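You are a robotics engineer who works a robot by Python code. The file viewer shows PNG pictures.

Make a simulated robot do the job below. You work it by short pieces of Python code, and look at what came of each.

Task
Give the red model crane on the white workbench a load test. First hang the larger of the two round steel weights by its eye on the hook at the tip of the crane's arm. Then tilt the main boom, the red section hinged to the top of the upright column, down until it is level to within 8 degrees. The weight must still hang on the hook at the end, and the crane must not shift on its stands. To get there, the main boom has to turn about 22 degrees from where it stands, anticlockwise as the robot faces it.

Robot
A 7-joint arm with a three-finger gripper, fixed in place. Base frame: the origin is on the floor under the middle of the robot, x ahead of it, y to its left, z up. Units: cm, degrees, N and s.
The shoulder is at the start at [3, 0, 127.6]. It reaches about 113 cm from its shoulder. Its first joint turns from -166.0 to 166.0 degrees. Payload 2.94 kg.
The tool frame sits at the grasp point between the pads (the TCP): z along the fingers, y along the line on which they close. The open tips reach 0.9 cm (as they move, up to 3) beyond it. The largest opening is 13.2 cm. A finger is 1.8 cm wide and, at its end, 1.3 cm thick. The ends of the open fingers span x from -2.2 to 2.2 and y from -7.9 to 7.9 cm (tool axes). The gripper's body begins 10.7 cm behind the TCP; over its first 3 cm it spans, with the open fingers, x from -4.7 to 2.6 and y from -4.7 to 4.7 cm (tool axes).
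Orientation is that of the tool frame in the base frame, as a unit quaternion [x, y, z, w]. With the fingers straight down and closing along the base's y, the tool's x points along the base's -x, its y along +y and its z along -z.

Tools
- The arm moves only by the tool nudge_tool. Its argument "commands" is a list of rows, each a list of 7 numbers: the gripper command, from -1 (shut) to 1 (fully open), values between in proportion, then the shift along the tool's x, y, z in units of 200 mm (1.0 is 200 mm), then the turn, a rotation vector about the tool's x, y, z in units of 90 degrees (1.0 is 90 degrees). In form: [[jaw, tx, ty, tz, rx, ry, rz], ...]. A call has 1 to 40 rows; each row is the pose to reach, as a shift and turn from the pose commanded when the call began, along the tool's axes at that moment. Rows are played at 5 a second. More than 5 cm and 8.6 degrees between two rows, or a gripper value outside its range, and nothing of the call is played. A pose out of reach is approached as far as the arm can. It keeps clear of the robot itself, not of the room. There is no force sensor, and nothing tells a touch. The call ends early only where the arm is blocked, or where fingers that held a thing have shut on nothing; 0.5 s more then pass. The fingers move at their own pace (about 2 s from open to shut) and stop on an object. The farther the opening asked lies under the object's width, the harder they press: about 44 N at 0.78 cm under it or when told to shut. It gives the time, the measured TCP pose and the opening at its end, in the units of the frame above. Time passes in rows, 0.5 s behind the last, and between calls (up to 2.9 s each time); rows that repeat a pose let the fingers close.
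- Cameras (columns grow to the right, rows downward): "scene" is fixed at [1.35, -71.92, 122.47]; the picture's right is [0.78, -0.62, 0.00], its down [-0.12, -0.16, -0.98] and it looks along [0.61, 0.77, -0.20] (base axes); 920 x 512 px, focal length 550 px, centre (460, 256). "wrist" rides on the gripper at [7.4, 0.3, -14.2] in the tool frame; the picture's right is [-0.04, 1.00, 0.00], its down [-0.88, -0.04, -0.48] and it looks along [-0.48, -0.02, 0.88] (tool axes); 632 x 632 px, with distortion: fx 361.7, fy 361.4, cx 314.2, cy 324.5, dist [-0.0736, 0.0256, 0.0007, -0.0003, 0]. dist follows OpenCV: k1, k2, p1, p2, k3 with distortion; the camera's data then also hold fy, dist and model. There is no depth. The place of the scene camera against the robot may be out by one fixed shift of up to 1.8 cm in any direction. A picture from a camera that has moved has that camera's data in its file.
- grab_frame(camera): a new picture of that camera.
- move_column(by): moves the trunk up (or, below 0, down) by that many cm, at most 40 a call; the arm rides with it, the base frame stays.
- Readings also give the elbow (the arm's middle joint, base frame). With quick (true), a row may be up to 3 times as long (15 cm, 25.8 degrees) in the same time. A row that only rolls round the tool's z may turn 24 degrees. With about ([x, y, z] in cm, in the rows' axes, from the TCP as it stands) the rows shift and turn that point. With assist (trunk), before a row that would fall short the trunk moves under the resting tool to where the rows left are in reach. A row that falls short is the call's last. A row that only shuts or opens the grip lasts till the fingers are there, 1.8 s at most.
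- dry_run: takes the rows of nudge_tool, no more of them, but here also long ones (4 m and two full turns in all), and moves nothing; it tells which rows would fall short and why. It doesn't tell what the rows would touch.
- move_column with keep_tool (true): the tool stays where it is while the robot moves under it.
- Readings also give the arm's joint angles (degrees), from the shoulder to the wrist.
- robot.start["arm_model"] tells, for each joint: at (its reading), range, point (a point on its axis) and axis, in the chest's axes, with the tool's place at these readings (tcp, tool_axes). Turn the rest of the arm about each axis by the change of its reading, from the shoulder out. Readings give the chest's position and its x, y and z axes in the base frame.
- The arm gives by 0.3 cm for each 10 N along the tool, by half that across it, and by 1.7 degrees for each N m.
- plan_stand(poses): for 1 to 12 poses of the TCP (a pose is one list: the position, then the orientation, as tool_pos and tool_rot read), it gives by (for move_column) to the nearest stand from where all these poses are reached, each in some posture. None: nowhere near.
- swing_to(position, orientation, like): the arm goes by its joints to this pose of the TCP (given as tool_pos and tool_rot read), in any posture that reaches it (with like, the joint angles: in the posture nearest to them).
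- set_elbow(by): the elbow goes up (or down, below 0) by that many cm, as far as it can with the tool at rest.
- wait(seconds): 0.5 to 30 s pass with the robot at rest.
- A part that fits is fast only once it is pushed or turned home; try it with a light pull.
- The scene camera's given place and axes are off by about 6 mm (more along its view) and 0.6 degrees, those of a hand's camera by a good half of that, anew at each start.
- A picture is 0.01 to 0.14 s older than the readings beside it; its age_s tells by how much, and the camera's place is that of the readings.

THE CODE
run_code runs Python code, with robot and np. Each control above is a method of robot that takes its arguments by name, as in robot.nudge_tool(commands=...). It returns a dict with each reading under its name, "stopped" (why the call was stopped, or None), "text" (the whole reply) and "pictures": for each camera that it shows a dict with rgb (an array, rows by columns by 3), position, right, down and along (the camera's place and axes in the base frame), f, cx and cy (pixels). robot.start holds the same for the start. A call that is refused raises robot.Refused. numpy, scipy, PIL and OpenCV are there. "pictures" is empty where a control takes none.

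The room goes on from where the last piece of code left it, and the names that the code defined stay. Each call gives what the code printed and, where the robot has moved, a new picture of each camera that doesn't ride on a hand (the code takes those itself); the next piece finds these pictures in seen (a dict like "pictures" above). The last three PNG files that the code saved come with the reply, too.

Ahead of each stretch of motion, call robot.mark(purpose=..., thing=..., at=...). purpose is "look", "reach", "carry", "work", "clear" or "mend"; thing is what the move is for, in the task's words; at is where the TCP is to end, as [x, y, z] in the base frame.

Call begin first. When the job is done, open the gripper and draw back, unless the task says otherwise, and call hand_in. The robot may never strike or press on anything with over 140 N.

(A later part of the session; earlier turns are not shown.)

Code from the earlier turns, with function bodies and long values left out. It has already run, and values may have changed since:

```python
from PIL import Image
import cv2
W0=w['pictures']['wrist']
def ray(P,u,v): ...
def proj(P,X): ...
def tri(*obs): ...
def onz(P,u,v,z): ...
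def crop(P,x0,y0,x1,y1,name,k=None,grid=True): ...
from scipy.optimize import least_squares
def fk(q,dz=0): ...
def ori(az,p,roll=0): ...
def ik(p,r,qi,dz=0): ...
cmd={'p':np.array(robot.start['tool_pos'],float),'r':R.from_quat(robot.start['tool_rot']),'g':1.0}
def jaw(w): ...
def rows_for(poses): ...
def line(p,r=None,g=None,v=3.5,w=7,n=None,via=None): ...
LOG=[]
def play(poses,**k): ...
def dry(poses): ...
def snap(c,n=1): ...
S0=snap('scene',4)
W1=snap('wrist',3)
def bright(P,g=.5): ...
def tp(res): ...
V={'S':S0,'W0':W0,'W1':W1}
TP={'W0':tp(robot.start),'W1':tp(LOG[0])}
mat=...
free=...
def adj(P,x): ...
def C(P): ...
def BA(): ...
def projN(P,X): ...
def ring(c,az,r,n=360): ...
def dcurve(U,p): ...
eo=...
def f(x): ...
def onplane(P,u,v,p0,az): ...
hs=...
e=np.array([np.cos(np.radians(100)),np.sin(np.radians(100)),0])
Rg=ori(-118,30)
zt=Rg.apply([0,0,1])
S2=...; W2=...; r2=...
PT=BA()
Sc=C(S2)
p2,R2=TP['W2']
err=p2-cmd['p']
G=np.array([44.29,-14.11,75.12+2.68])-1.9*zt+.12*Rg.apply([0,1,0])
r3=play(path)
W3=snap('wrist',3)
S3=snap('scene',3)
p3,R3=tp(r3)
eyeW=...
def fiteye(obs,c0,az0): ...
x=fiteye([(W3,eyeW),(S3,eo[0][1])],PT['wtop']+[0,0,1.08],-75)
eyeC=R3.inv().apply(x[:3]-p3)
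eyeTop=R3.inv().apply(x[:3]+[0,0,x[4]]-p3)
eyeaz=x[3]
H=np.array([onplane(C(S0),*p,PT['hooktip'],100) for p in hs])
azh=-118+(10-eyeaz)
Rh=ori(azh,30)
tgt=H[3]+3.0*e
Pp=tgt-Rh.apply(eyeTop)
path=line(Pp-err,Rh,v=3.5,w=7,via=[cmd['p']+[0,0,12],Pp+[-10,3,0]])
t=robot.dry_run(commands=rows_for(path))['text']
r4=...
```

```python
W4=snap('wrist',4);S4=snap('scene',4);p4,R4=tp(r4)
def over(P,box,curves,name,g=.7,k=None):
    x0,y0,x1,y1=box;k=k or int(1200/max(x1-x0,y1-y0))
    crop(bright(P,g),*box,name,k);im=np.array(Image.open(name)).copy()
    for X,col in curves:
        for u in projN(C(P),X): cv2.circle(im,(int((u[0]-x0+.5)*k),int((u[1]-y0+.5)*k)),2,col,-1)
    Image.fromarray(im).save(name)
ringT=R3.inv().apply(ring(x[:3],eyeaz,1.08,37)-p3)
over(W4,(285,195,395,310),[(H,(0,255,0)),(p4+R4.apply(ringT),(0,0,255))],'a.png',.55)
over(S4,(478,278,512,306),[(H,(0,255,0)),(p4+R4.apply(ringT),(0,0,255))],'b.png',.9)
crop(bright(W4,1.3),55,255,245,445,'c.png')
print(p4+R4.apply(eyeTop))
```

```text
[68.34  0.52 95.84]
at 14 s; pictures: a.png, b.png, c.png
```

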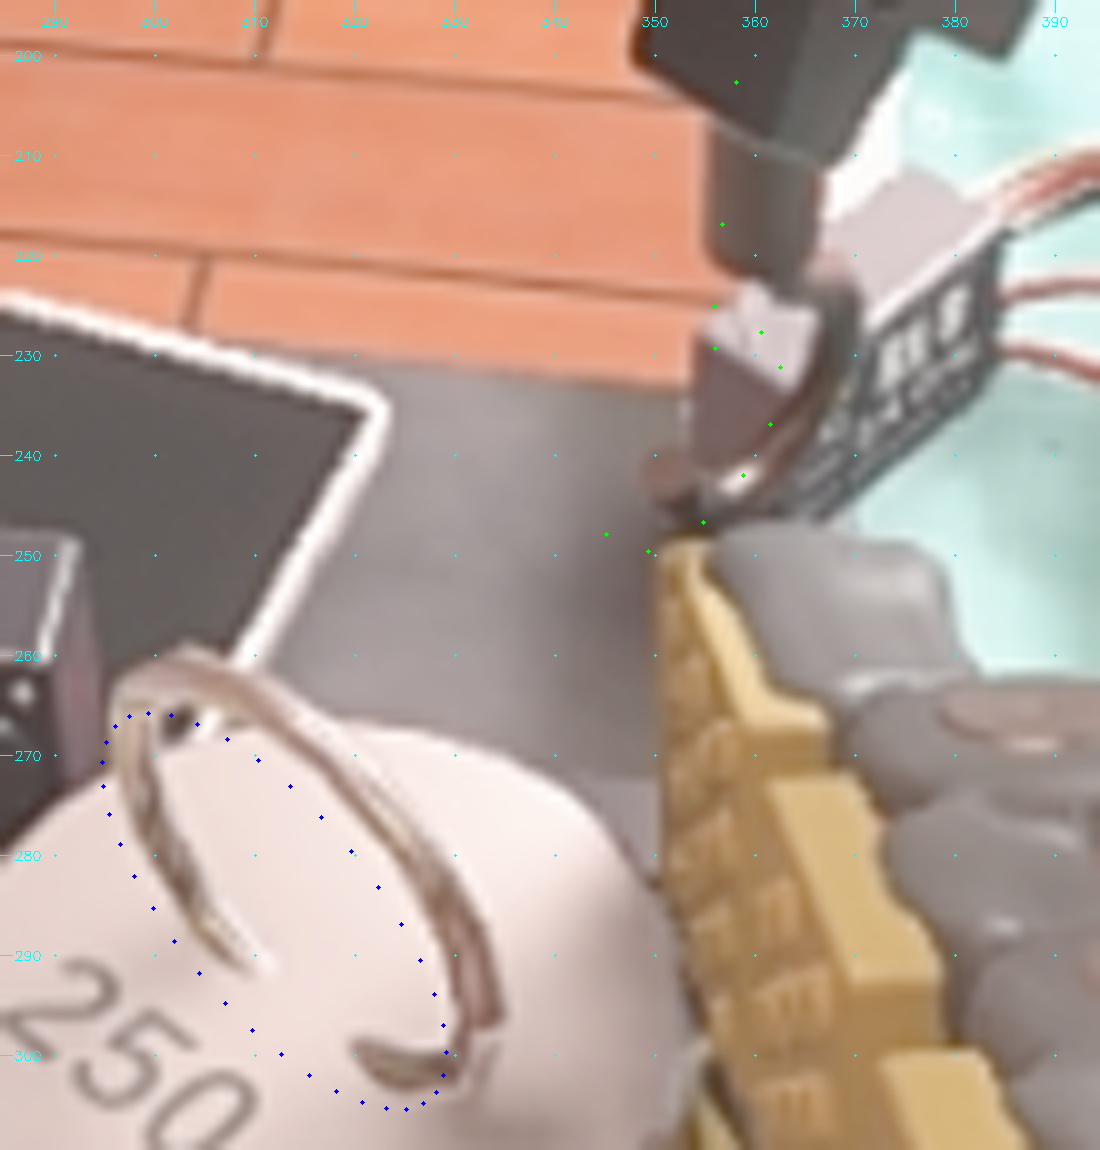

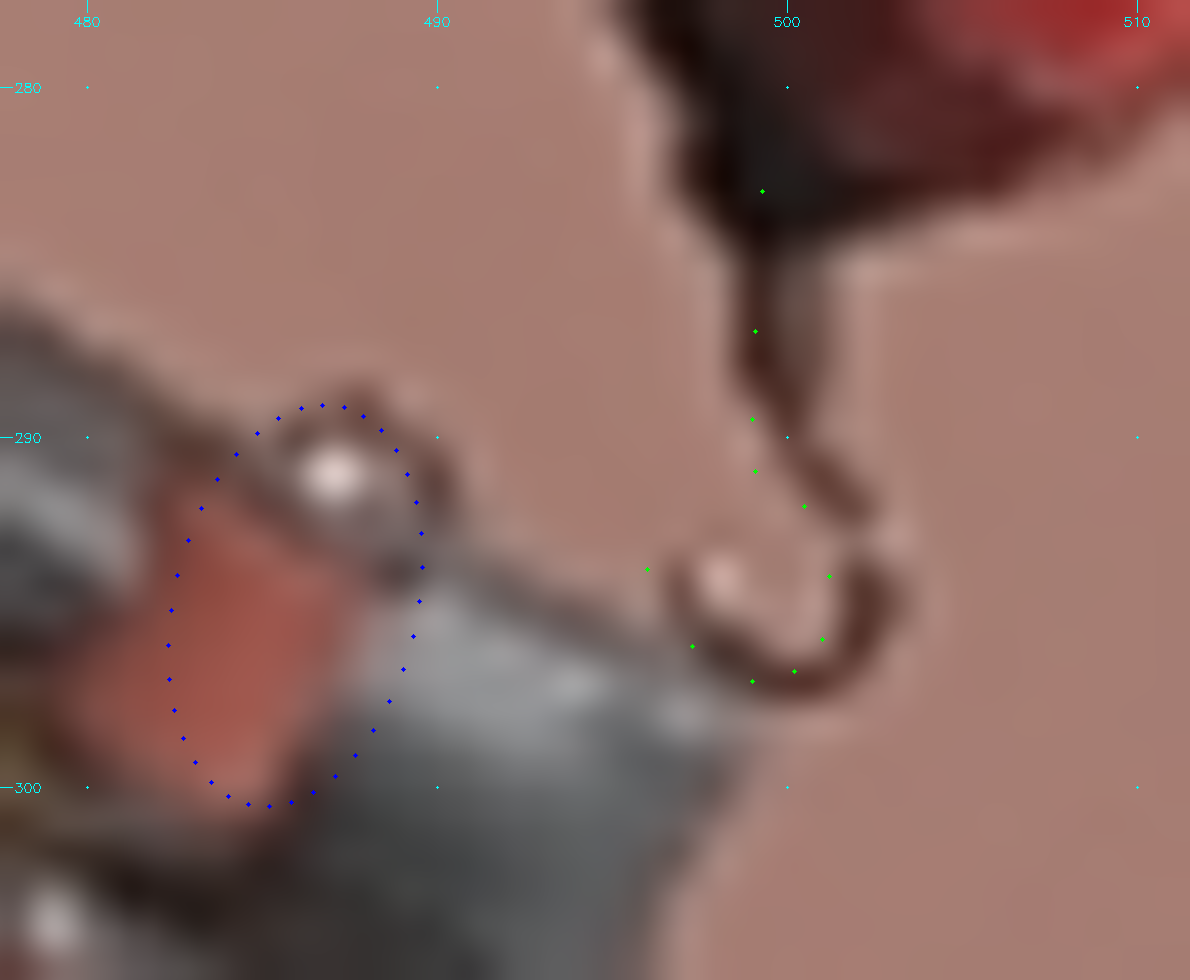

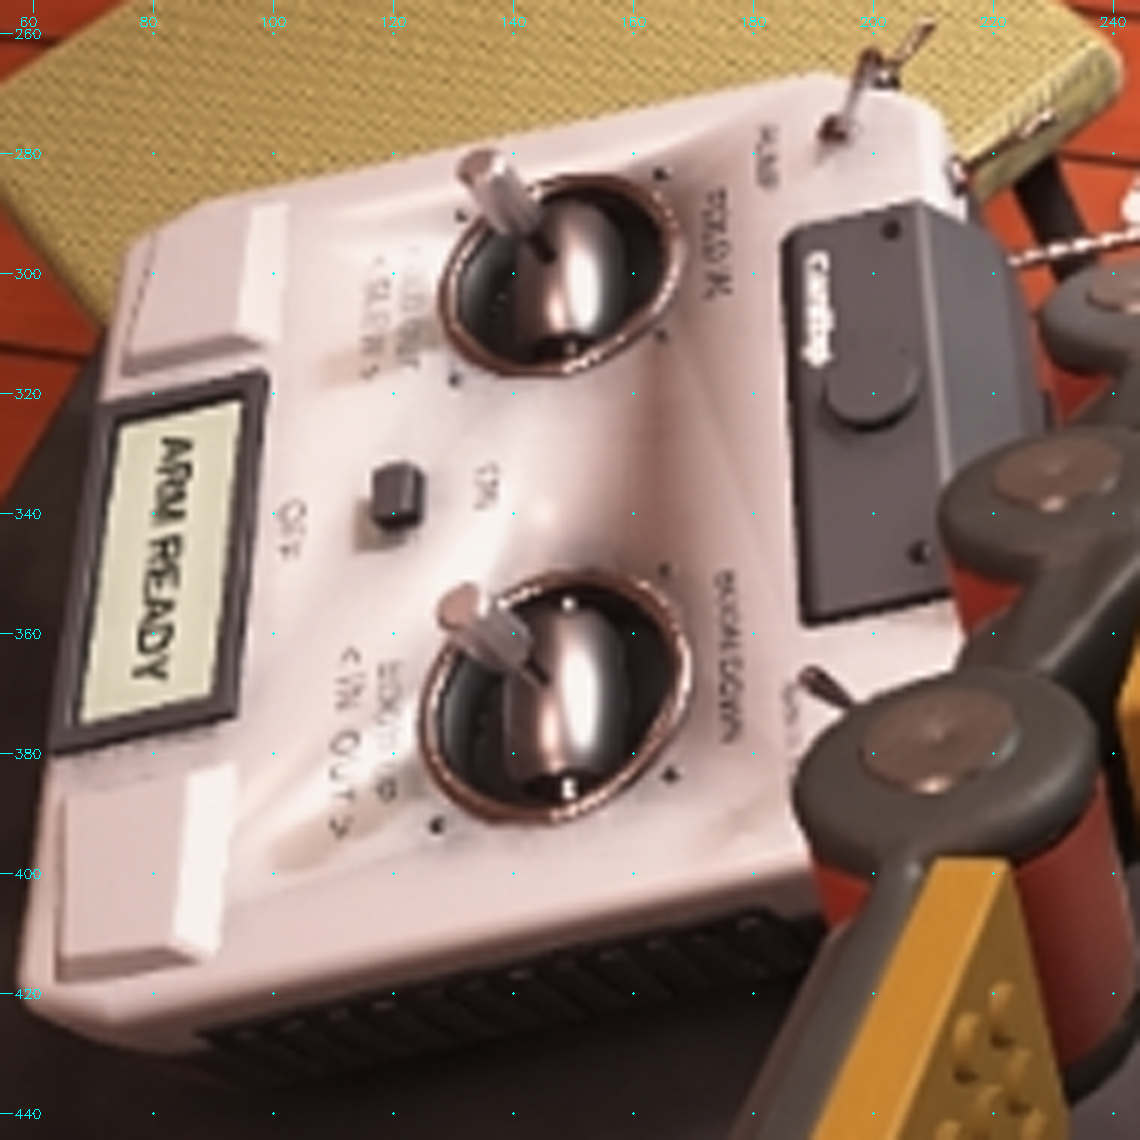

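```python
def camT(P):
    Q=C(P);return Q['position'],np.c_[Q['right'],Q['down'],Q['along']]
o3,M3=camT(W3);ringC=(ring(x[:3],eyeaz,1.08,37)-o3)@np.linalg.inv(M3).T
def eyeworld(P):
    o,M=camT(P);return o+ringC@M.T
E4=eyeworld(W4);print('eye top',E4[9],proj(C(S4),E4[9]))
nn=np.array([np.cos(np.radians(190)),np.sin(np.radians(190)),0]);B=np.array([e,nn,[0,0,1]])
def bf(X): return (np.array(X)-np.r_[H[3][:2],0])@B.T
print('eye',bf(E4[9]))
for nm,a,b in [('tip',(497.2,294),(351.5,242)),('shank',(499.9,288.3),(360.5,219)),('back',(502.5,294),(369,227))]:
    X=tri((C(S4),*a),(C(W4),*b));print(nm,bf(X[0]),X[1])
print(bf(H))
print('finger corner',bf(tri((C(S4),499,298),(C(W4),357,248))[0]))
for P,r in [(W1,LOG[0]),(W2,r2),(W3,r3),(W4,r4)]:
    p,Rr=tp(r);print(Rr.inv().apply(P['position']-p),Rr.inv().apply(P['along'])*100)
over(S4,(478,278,512,306),[(H,(0,255,0)),(E4,(0,0,255))],'b.png',.9)
```

```text
eye top [68.42  0.28 95.83] [487.29 289.38]
eye [ 2.71  0.04 95.83]
tip [ 0.33  0.06 95.44] [0.05, 0.05]
shank [-0.19  0.05 96.56] [0.02, 0.02]
back [-0.85  0.09 95.63] [0.0, 0.0]
[[-0.   -0.   97.52]
 [ 0.02 -0.   96.77]
 [ 0.03 -0.   96.3 ]
 [ 0.    0.   96.02]
 [-0.32 -0.   95.89]
 [-0.49 -0.   95.55]
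 [-0.46 -0.   95.2 ]
 [-0.28 -0.   95.  ]
 [-0.01 -0.   94.89]
 [ 0.38 -0.   95.  ]
 [ 0.69 -0.   95.36]]
finger corner [-0.1   0.08 94.75]
[  7.43   0.34 -14.16] [-47.44  -2.17  88.  ]
[  7.33   0.17 -14.2 ] [-47.46  -1.98  88.  ]
[  7.41   0.23 -14.34] [-47.35  -2.26  88.06]
[  7.56   0.31 -14.15] [-47.7   -1.82  87.87]
at 14 s; pictures: b.png
```

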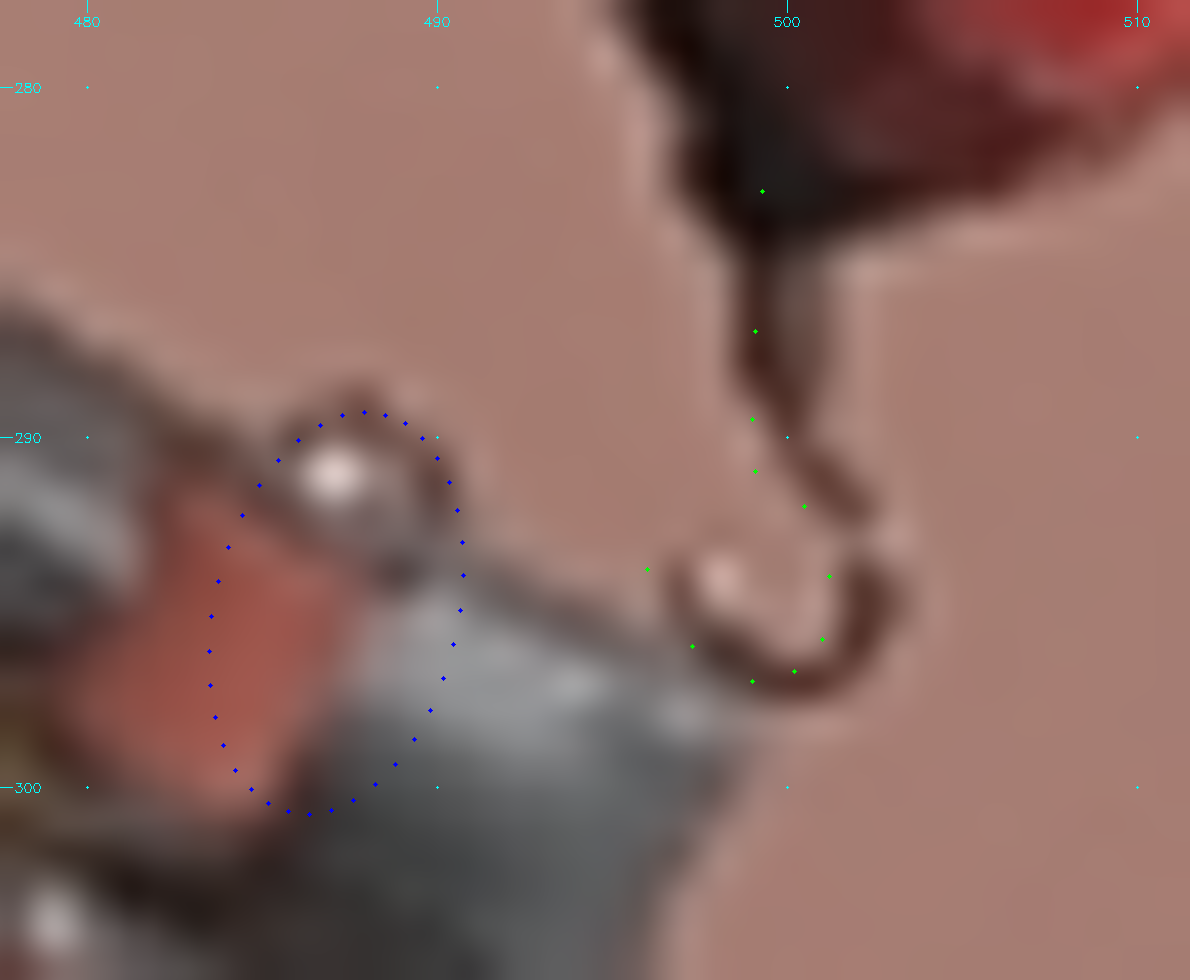

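```python
def rel(lst,g=None): return [(cmd['p']+np.array(d)@B,cmd['r'],cmd['g'] if g is None else g) for d in lst]
path=rel([(-.1,0,-.4),(-.55,.1,-.6),(-1.0,.12,-.55),(-1.3,.06,-.3),(-1.48,0,.02),(-1.55,0,.13)])
robot.mark(purpose='carry',thing='larger steel weight',at=[float(v) for v in p4+np.array([-2.7,0,-.6])@B])
r5=play(path);W5=snap('wrist',4);S5=snap('scene',4);E5=eyeworld(W5);print(bf(E5[9]),(tp(r5)[0]-p4)@B.T)
over(W5,(275,200,385,315),[(H,(0,255,0)),(E5,(0,0,255))],'a.png',.6)
over(S5,(480,278,514,306),[(H,(0,255,0)),(E5,(0,0,255))],'b.png',.9)
```

```text
clock: 15.6
tool_pos: [67.27, -0.19, 94.33]
tool_rot: [0.831, -0.247, 0.477, 0.144]
grip_width: 3.44
joint angles: [-15.6, 34.5, 39.2, 97.0, -126.3, 54.2, -8.7]
elbow: [36.85, 9.74, 148.27]
joints allow a turn about the tool's z of: [190.0, -160.0]
trunk travel left (down, up): [-33.9, 20.1]
chest position: [0.7, 0.14, 127.5]
chest axes: [[1.0, 0.0, -0.0054], [0.0, 1.0, -0.0019], [0.0054, 0.0019, 1.0]]
stopped None err [-0.2  -0.13  0.02] [-0.05  0.3   0.01]
[ 1.11 -0.15 95.98] [-1.52 -0.09  0.13]
at 16 s; pictures: scene, a.png, b.png
```

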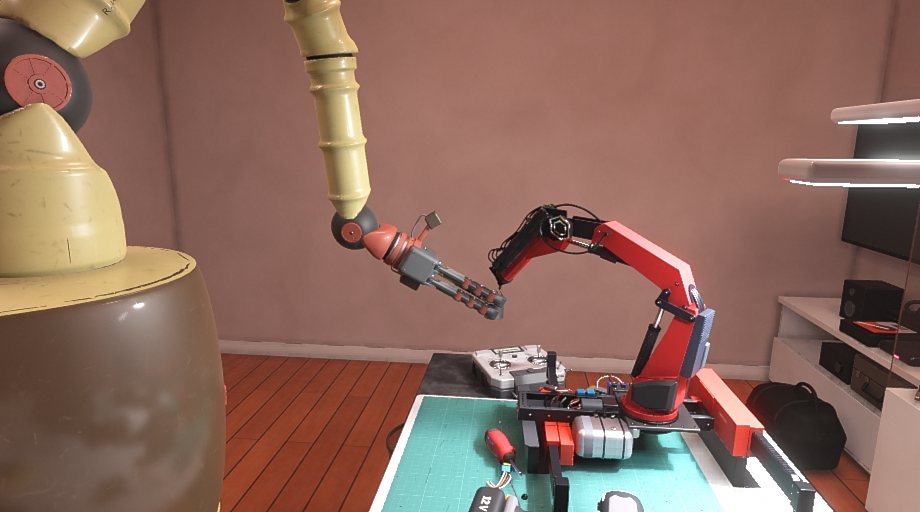

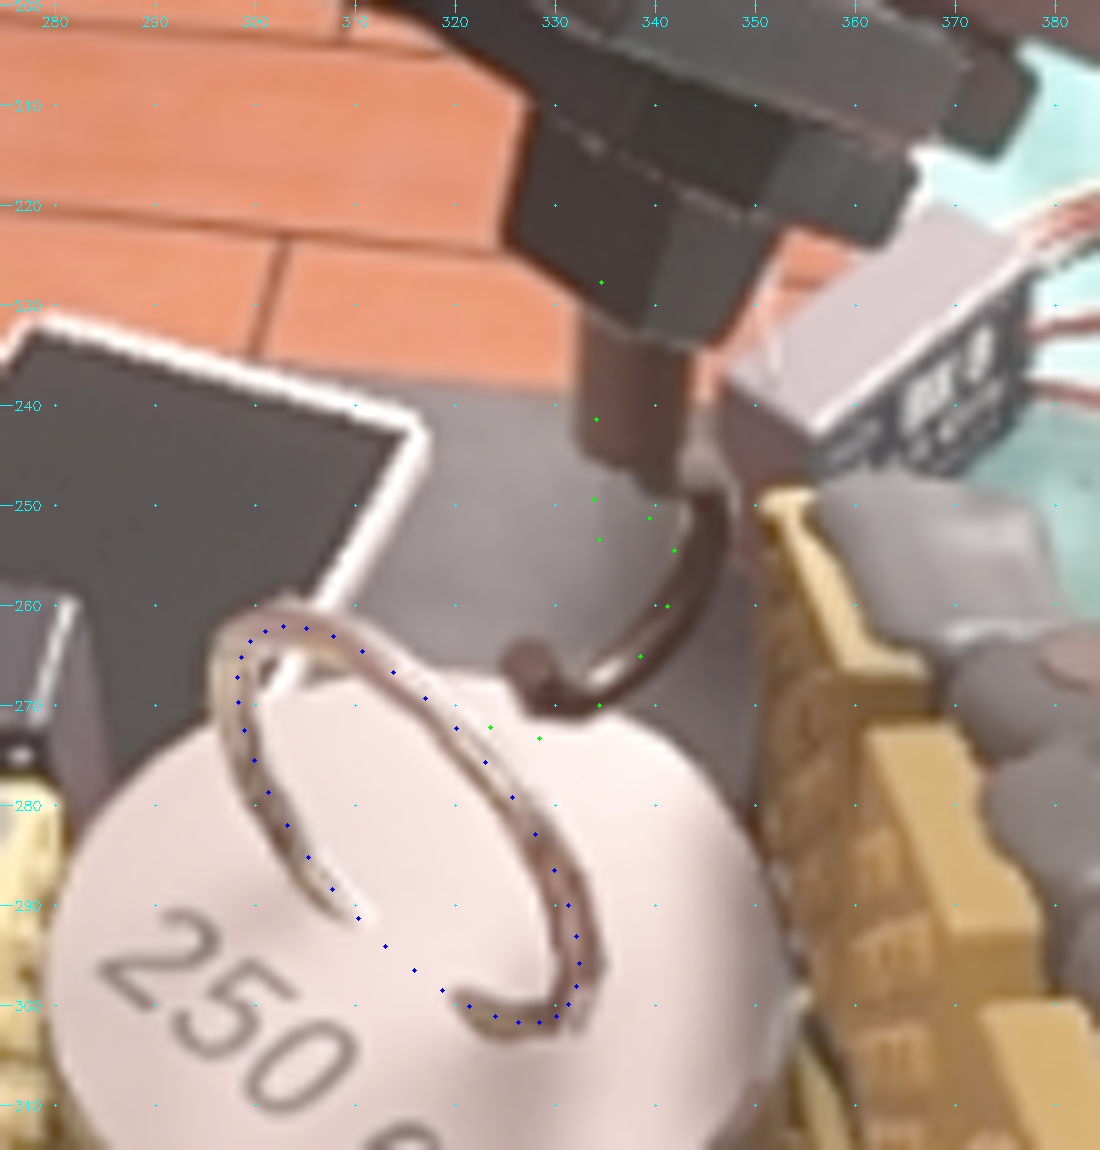

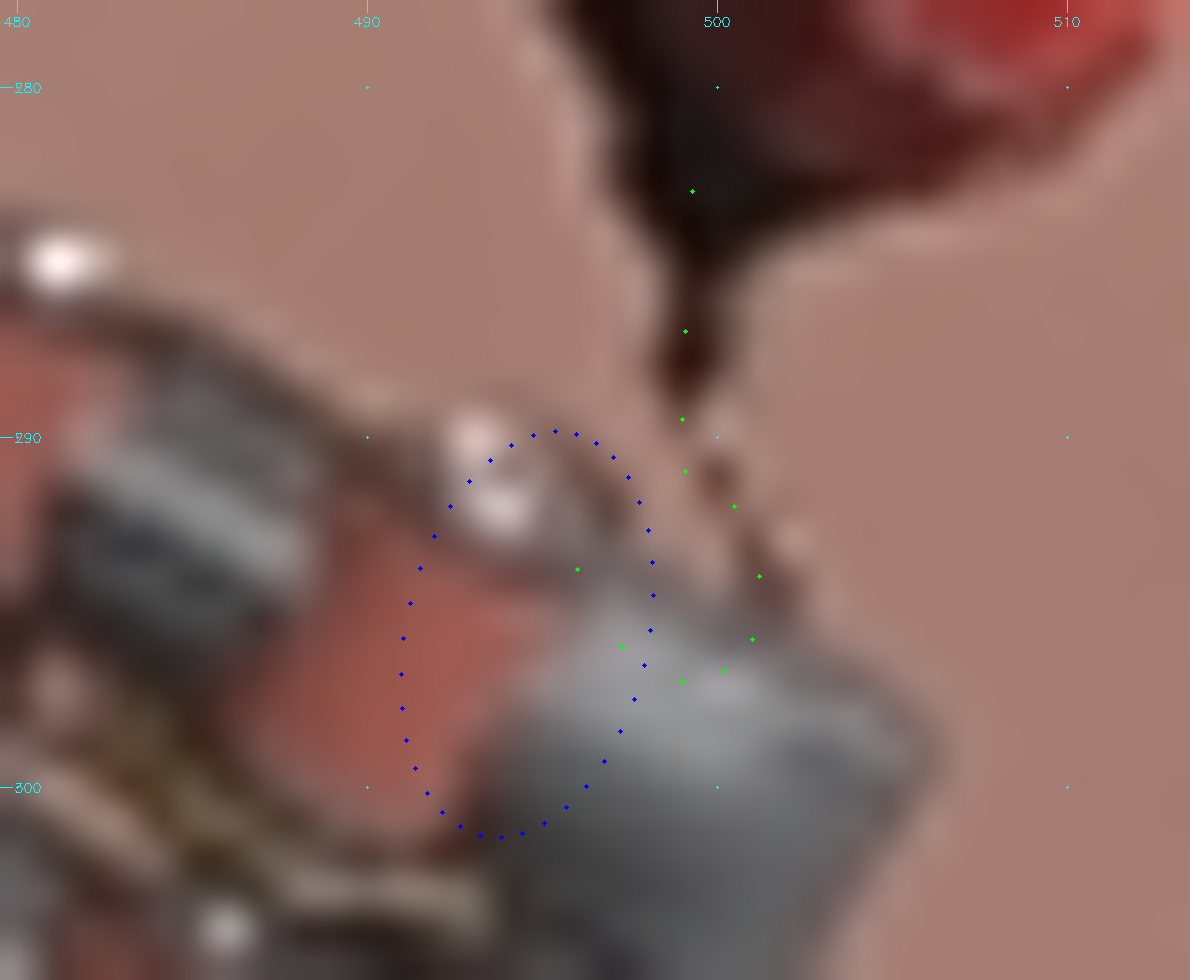

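```python
cur=np.array([1.35,-.1,96.0])
path=rel([np.array(w)-cur for w in [(1.1,-.03,96.0),(.7,0,96.0),(.38,0,95.92),(.18,0,95.68),(.06,0,95.42),(0,0,95.22)]])
r6=play(path);W6=snap('wrist',4);S6=snap('scene',4);E6=eyeworld(W6);print(bf(E6[9]),(tp(r6)[0]-tp(r5)[0])@B.T)
over(W6,(265,215,375,330),[],'a.png',.6)
over(S6,(482,278,516,306),[(H,(0,255,0)),(E6,(0,0,255))],'b.png',.9)
```

```text
clock: 17.1
tool_pos: [67.43, -1.6, 93.91]
tool_rot: [0.829, -0.248, 0.48, 0.145]
grip_width: 3.44
joint angles: [-14.0, 35.0, 39.8, 96.5, -128.4, 54.6, -7.8]
elbow: [37.21, 8.45, 147.58]
joints allow a turn about the tool's z of: [200.0, -170.0]
trunk travel left (down, up): [-33.9, 20.1]
chest position: [0.62, 0.2, 127.44]
chest axes: [[1.0, 0.0, -0.0048], [0.0, 1.0, -0.0018], [0.0048, 0.0018, 1.0]]
stopped None err [-0.18 -0.19  0.38] [-0.21 -0.08 -0.15]
[-0.12  0.13 95.46] [-1.42  0.09 -0.42]
at 17 s; pictures: scene, a.png, b.png
```

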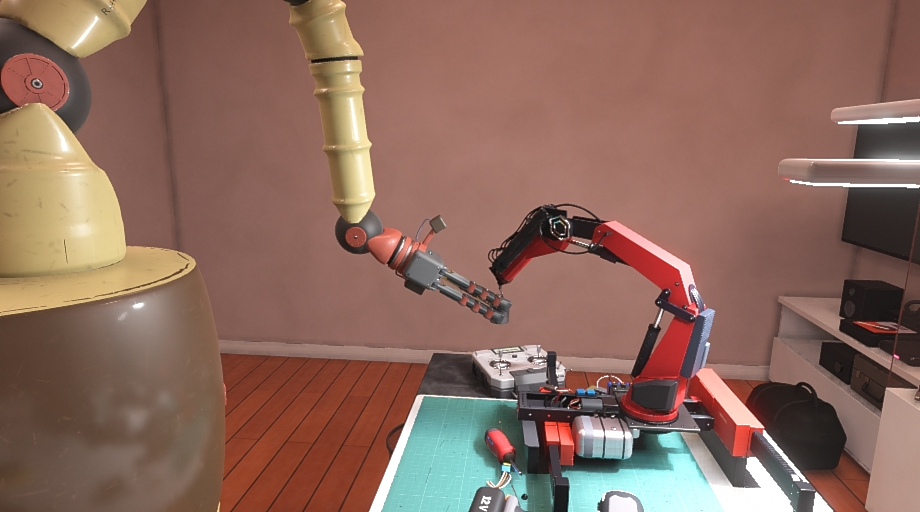

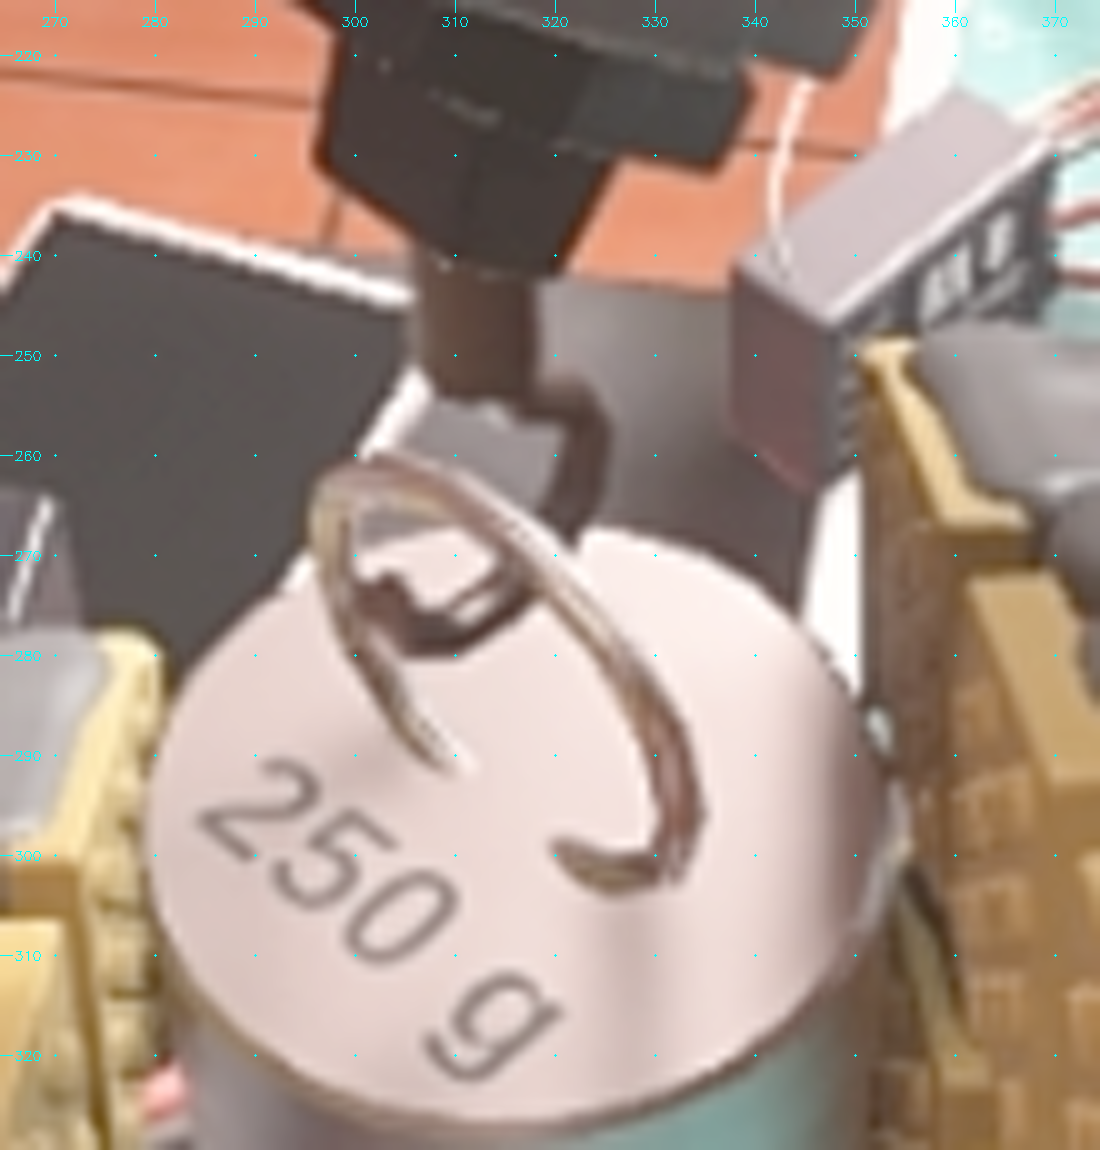

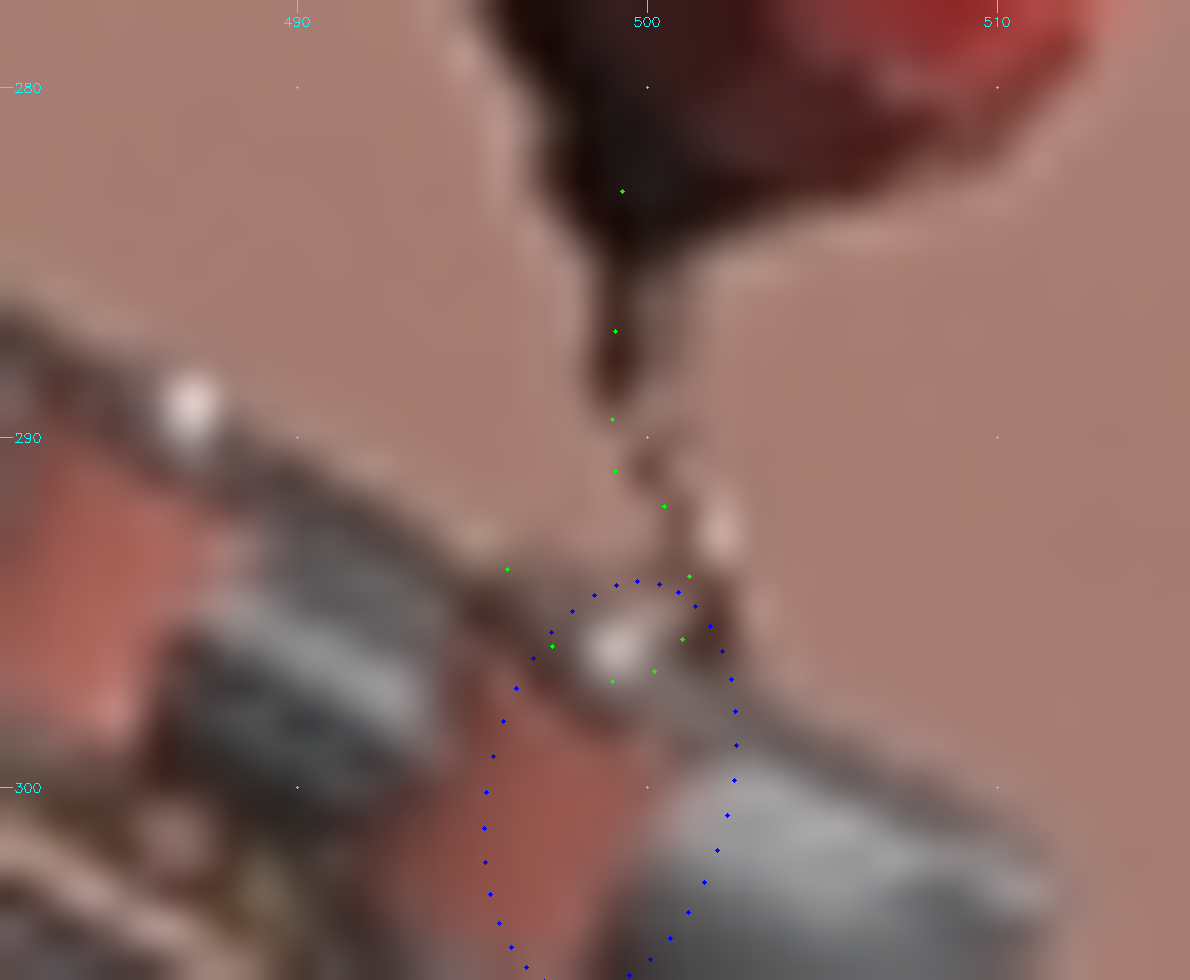

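```python
W6=snap('wrist',8);S6=snap('scene',6);E6=eyeworld(W6);print(bf(E6[9]))
crop(bright(W6,.7),288,248,332,292,'a.png',26)
over(W6,(288,228,348,308),[(H,(0,255,0)),(E6,(0,0,255)),(E6[9:10],(255,0,0))],'b.png',.6)
# hook point's ray: where it meets the eye plane, and where it meets the hook plane
Q=C(W6);o,d=ray(Q,302.5,274)
print('eye plane',bf(onplane(Q,302.5,274,E6[9],10)),'hook plane',bf(onplane(Q,302.5,274,H[3],100)))
print('shank',bf(tri((C(S6),499.5,288.3),(Q,312.5,251.5))[0]))
for uv in [(302.5,274),(306,278),(311,277),(316,272.5),(321,265),(323,258)]: print(bf(onplane(Q,*uv,H[3],100)))
crop(bright(W6,.7),0,0,632,632,'c.png',2)
```

```text
[-0.12  0.13 95.46]
eye plane [-0.12 -0.67 94.3 ] hook plane [ 0.44  0.   95.36]
shank [-0.1   0.12 96.51]
[ 0.44  0.   95.36]
[ 0.26  0.   94.93]
[-0.03 -0.   94.74]
[-0.34 -0.   94.77]
[-0.66 -0.   95.  ]
[-0.8  -0.   95.34]
at 17 s; pictures: a.png, b.png, c.png
```

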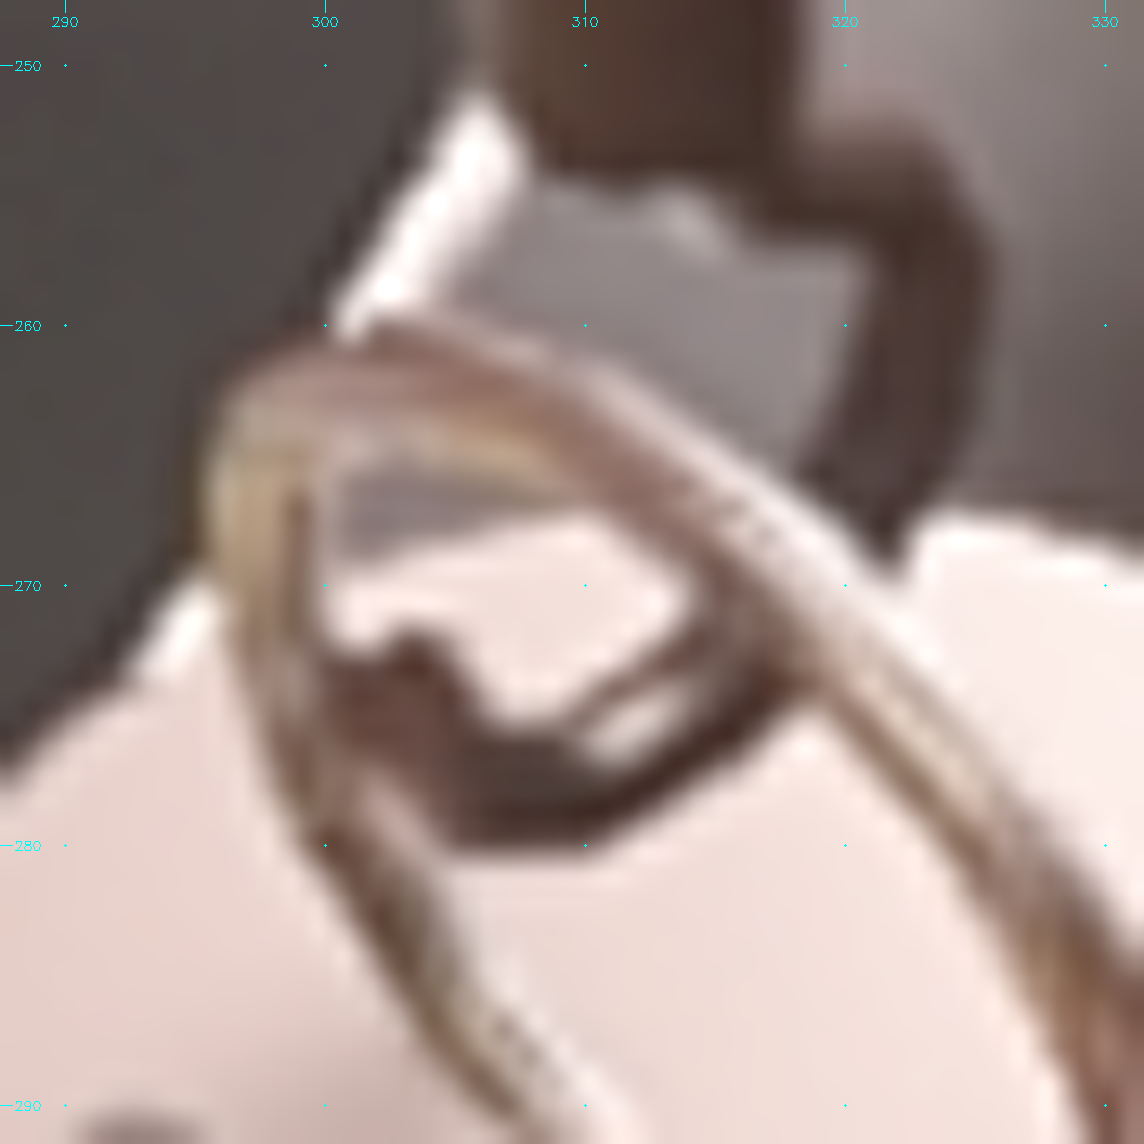

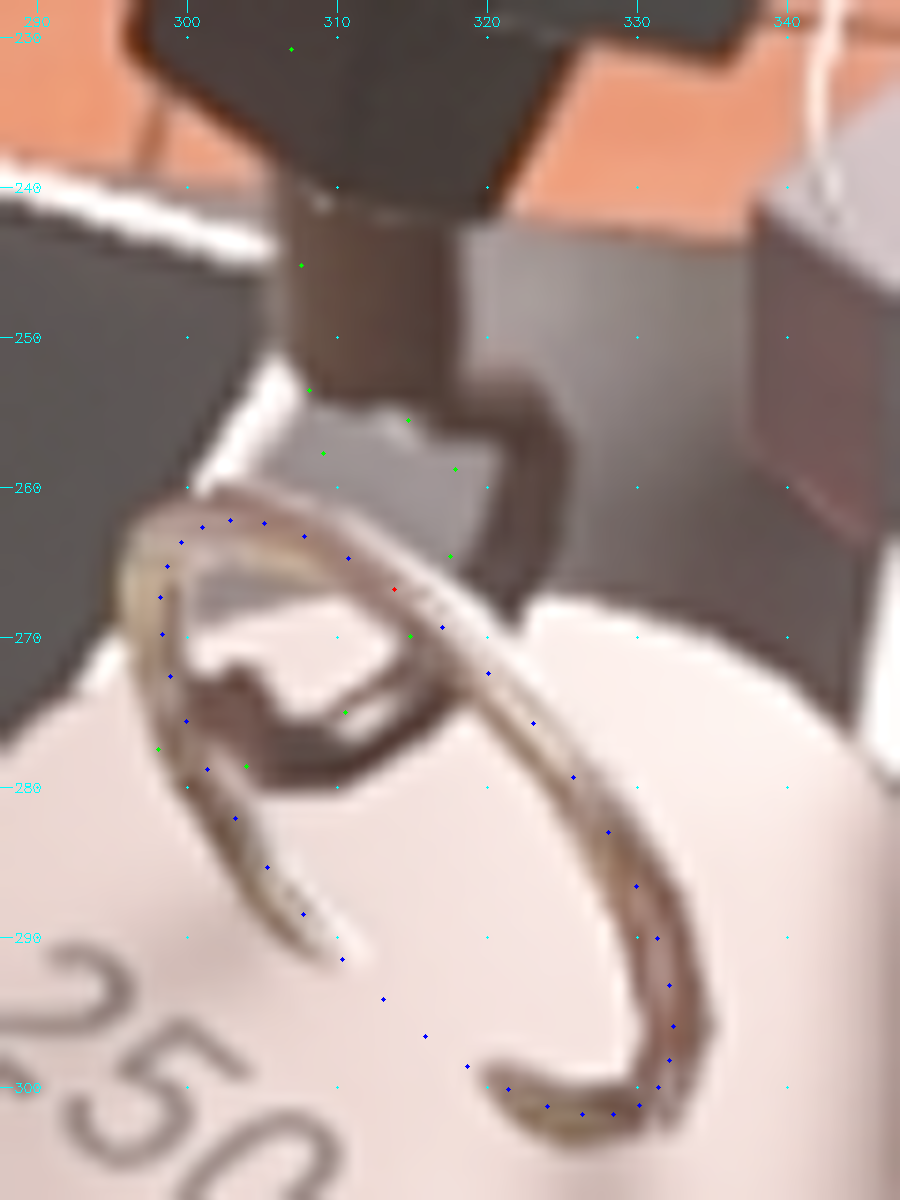

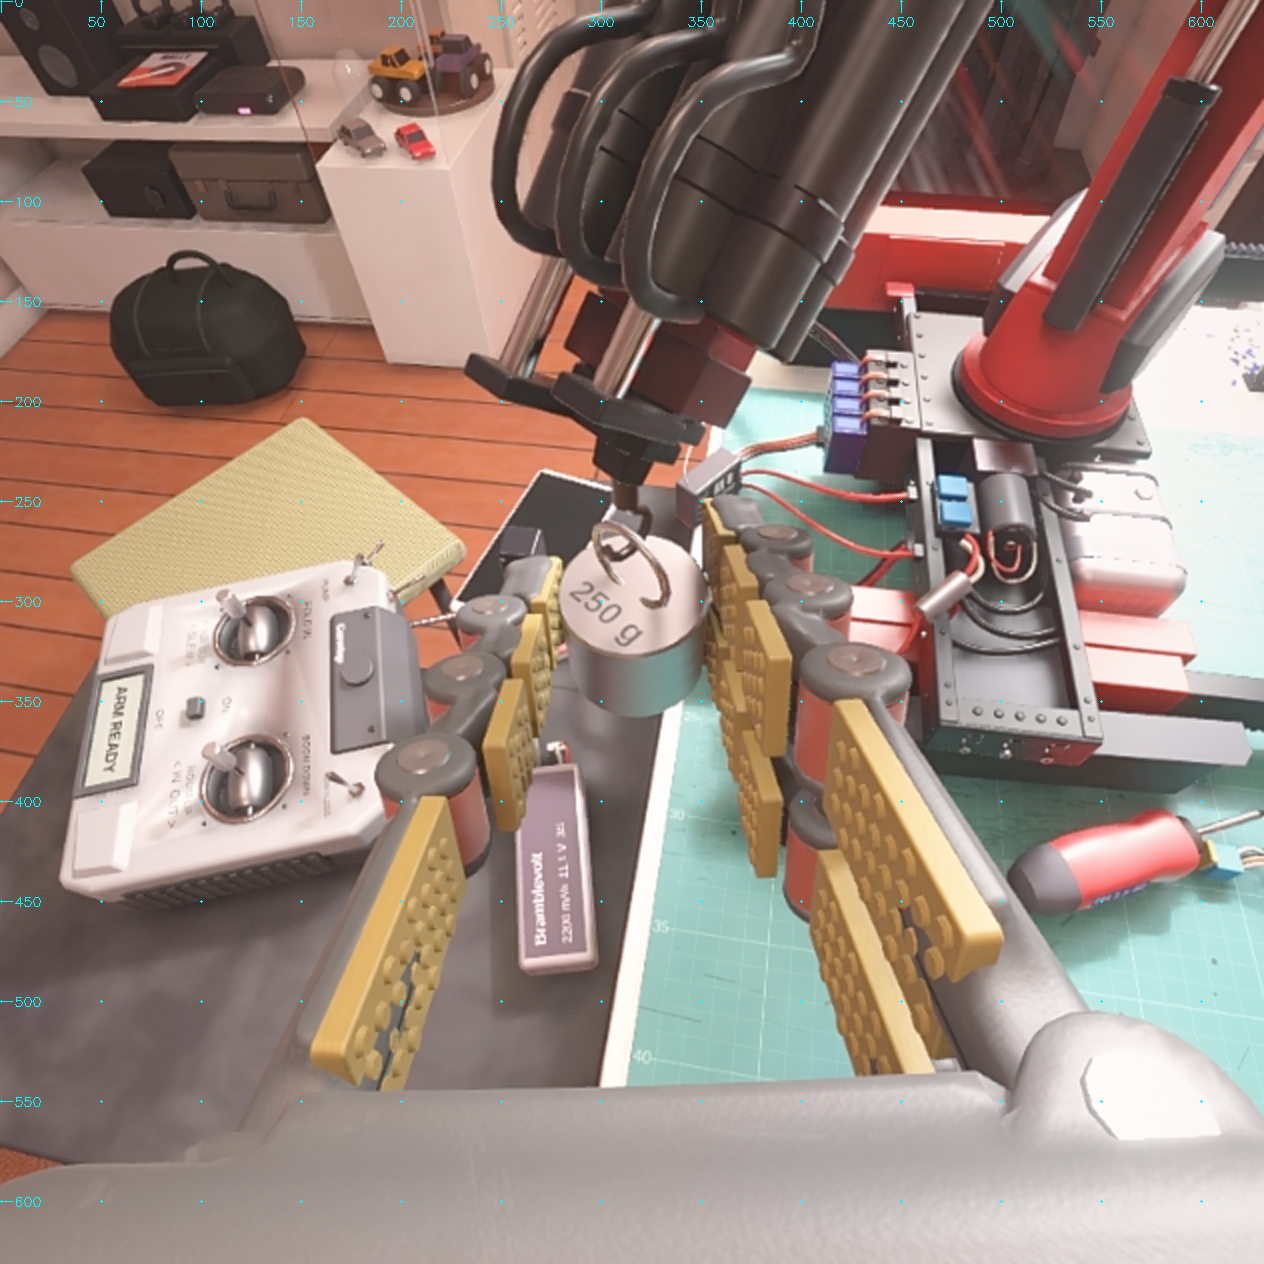

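```python
a=np.array([np.cos(np.radians(azh)),np.sin(np.radians(azh)),0])
p0=cmd['p'].copy();end=p0-7*a+[0,0,1.0]
path=[(p0,Rh,jaw(4.0)),(p0,Rh,jaw(6.5))]
path+=[(p,r,jaw(6.5)) for p,r,g in line(end,n=5,via=[p0-4*a])]
robot.mark(purpose='clear',thing='larger steel weight',at=[float(v) for v in end])
r7=play(path);W7=snap('wrist',1);S7=snap('scene',3)
crop(bright(W7,.7),230,110,410,290,'a.png');crop(S7,460,260,540,335,'b.png')
```

```text
clock: 19.9
tool_pos: [61.59, 2.21, 94.74]
tool_rot: [0.83, -0.249, 0.477, 0.143]
grip_width: 6.47
joint angles: [-20.8, 31.6, 40.9, 103.3, -123.8, 57.6, -3.8]
elbow: [35.12, 12.07, 149.47]
joints allow a turn about the tool's z of: [190.0, -170.0]
trunk travel left (down, up): [-33.9, 20.1]
chest position: [0.55, 0.26, 127.42]
chest axes: [[1.0, -0.0001, -0.0044], [0.0001, 1.0, -0.0023], [0.0044, 0.0023, 1.0]]
stopped None err [-0.16 -0.22  0.21] [ 0.13  0.19 -0.15]
at 20 s; pictures: scene, a.png, b.png
```

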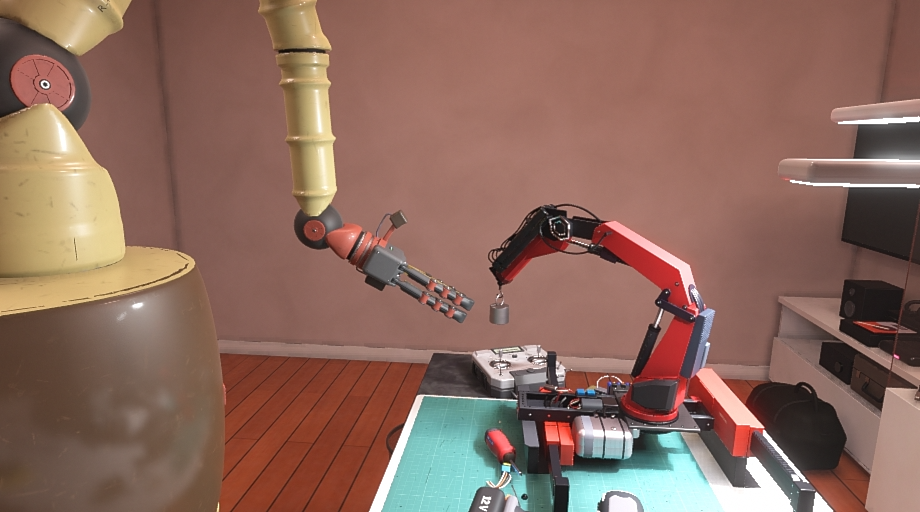

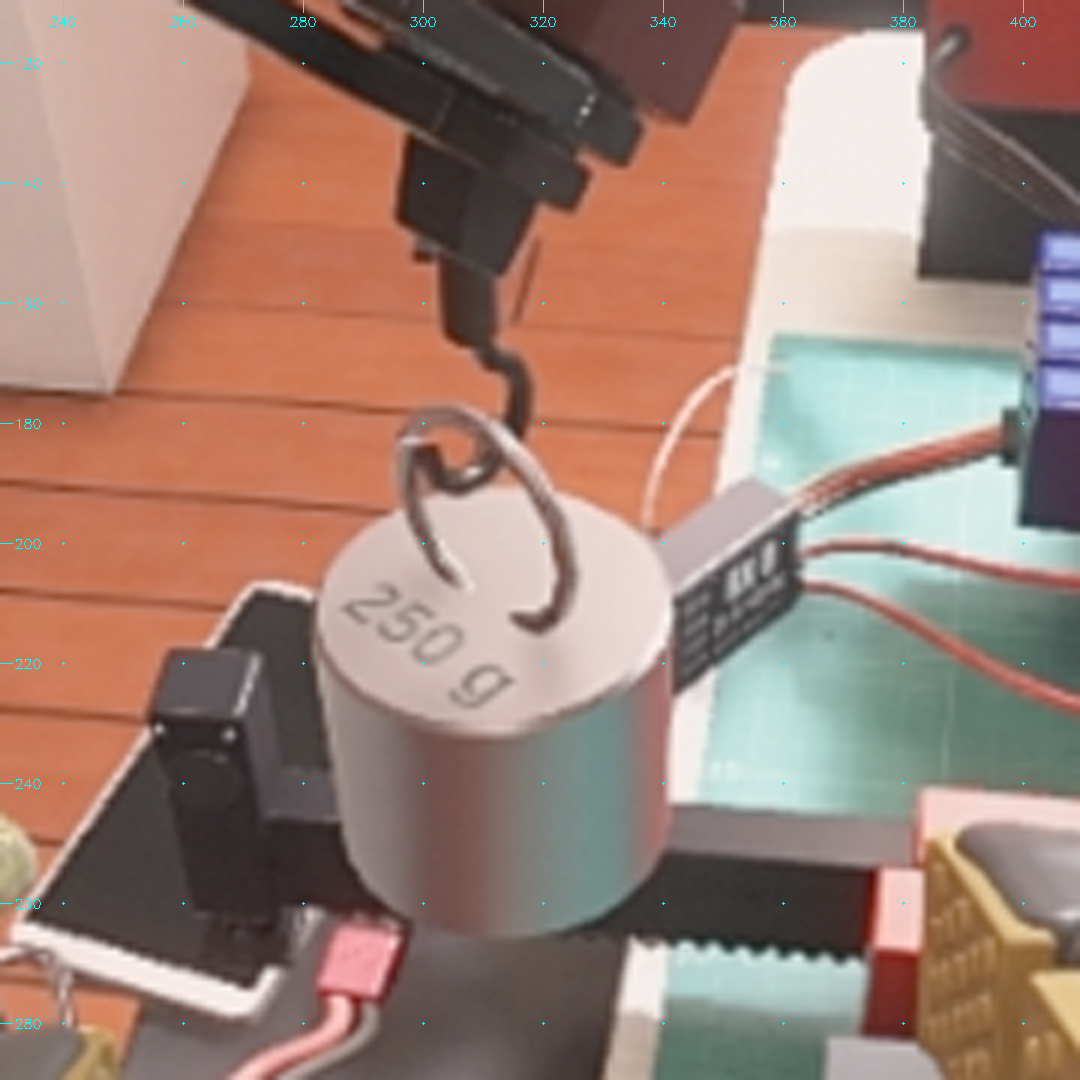

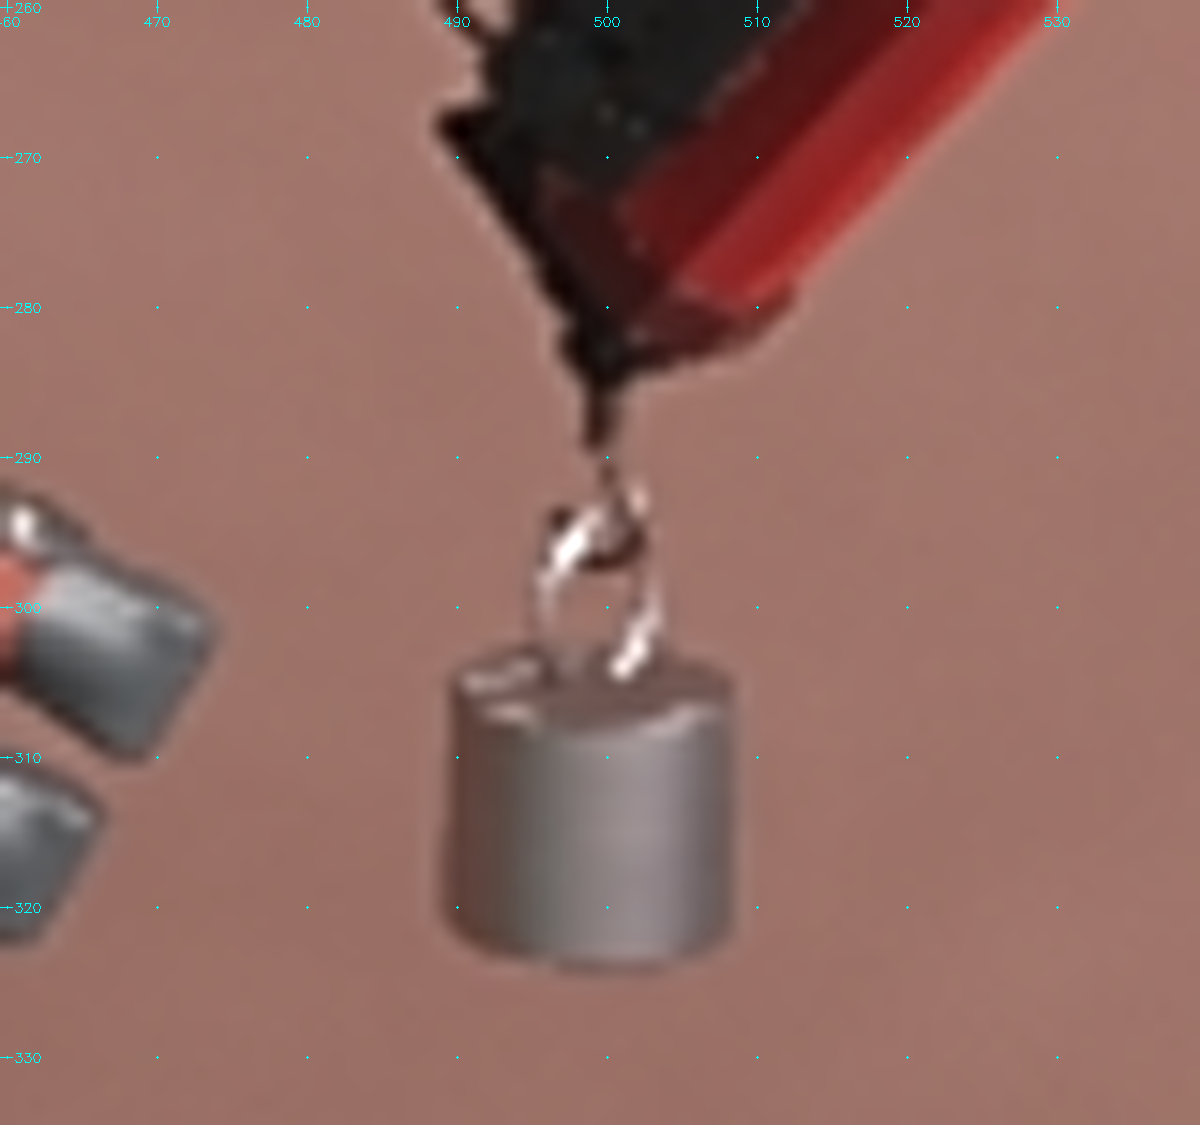

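```python
Sc=C(S7)
BP={nm:onplane(Sc,*p,PT['boomA'],100) for nm,p in dict(A=(603.5,223.3),K=(678.7,269.5),pivot=(684.7,306.7),pin=(676.5,283.4),knuck=(598.2,230.8),b1=(603,246),b2=(661,288.5)).items()}
for k,v in BP.items(): print(k,bf(v))
print('B',bf(PT['boomB']))
def wf(b): return np.r_[H[3][:2],0]+np.array(b)@B
pv=bf(BP['pivot'])
def rotb(b,deg):
    t=np.radians(deg);d=np.array(b)-pv
    return np.array([pv[0]+d[0]*np.cos(t)+d[2]*np.sin(t),b[1],pv[2]-d[0]*np.sin(t)+d[2]*np.cos(t)])
for a_,b_ in [('K','A'),('b2','b1'),('pivot','knuck')]:
    d=bf(BP[b_])-bf(BP[a_]);print(a_,b_,np.degrees(np.arctan2(d[2],d[0])))
for dg in (0,14,16,18,20,22): h=wf(rotb(bf(H[0]),dg));print(dg,h,'bottom',h[2]-7.3)
def circ(c,r=1.8): t=np.linspace(0,2*np.pi,40);return np.c_[c[0]+r*np.cos(t),c[1]+r*np.sin(t),np.full(40,c[2])]
cs=[(circ(wf(rotb(bf(H[0]),dg))-[0,0,7.3]),col) for dg,col in [(17,(0,255,0)),(22,(0,0,255))]]
W7=snap('wrist',3)
over(W0,(140,215,240,315),cs,'a.png',.8);over(W7,(0,0,632,632),cs,'b.png',.8,2);over(W4,(300,230,560,420),cs,'c.png',.8,5)
```

```text
A [-20.55   1.76 110.68]
K [-32.22   1.76 105.41]
pivot [-33.49   1.76 100.33]
pin [-32.09   1.76 103.41]
knuck [-19.76   1.76 109.46]
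b1 [-20.7    1.76 107.24]
b2 [-30.     1.76 102.3 ]
B [-20.71  -1.75 110.79]
K A 24.297806982277354
b2 b1 27.98991190841465
pivot knuck 33.62165791478638
0 [68.93 -2.38 97.52] bottom 90.21903703786634
14 [69.22 -4.03 89.5 ] bottom 82.20038048209037
16 [69.29 -4.42 88.4 ] bottom 81.09659604650443
18 [69.36 -4.85 87.31] bottom 80.00734526488573
20 [69.45 -5.32 86.23] bottom 78.93395522152545
22 [69.53 -5.82 85.18] bottom 77.87773367684838
at 20 s; pictures: a.png, b.png, c.png
```

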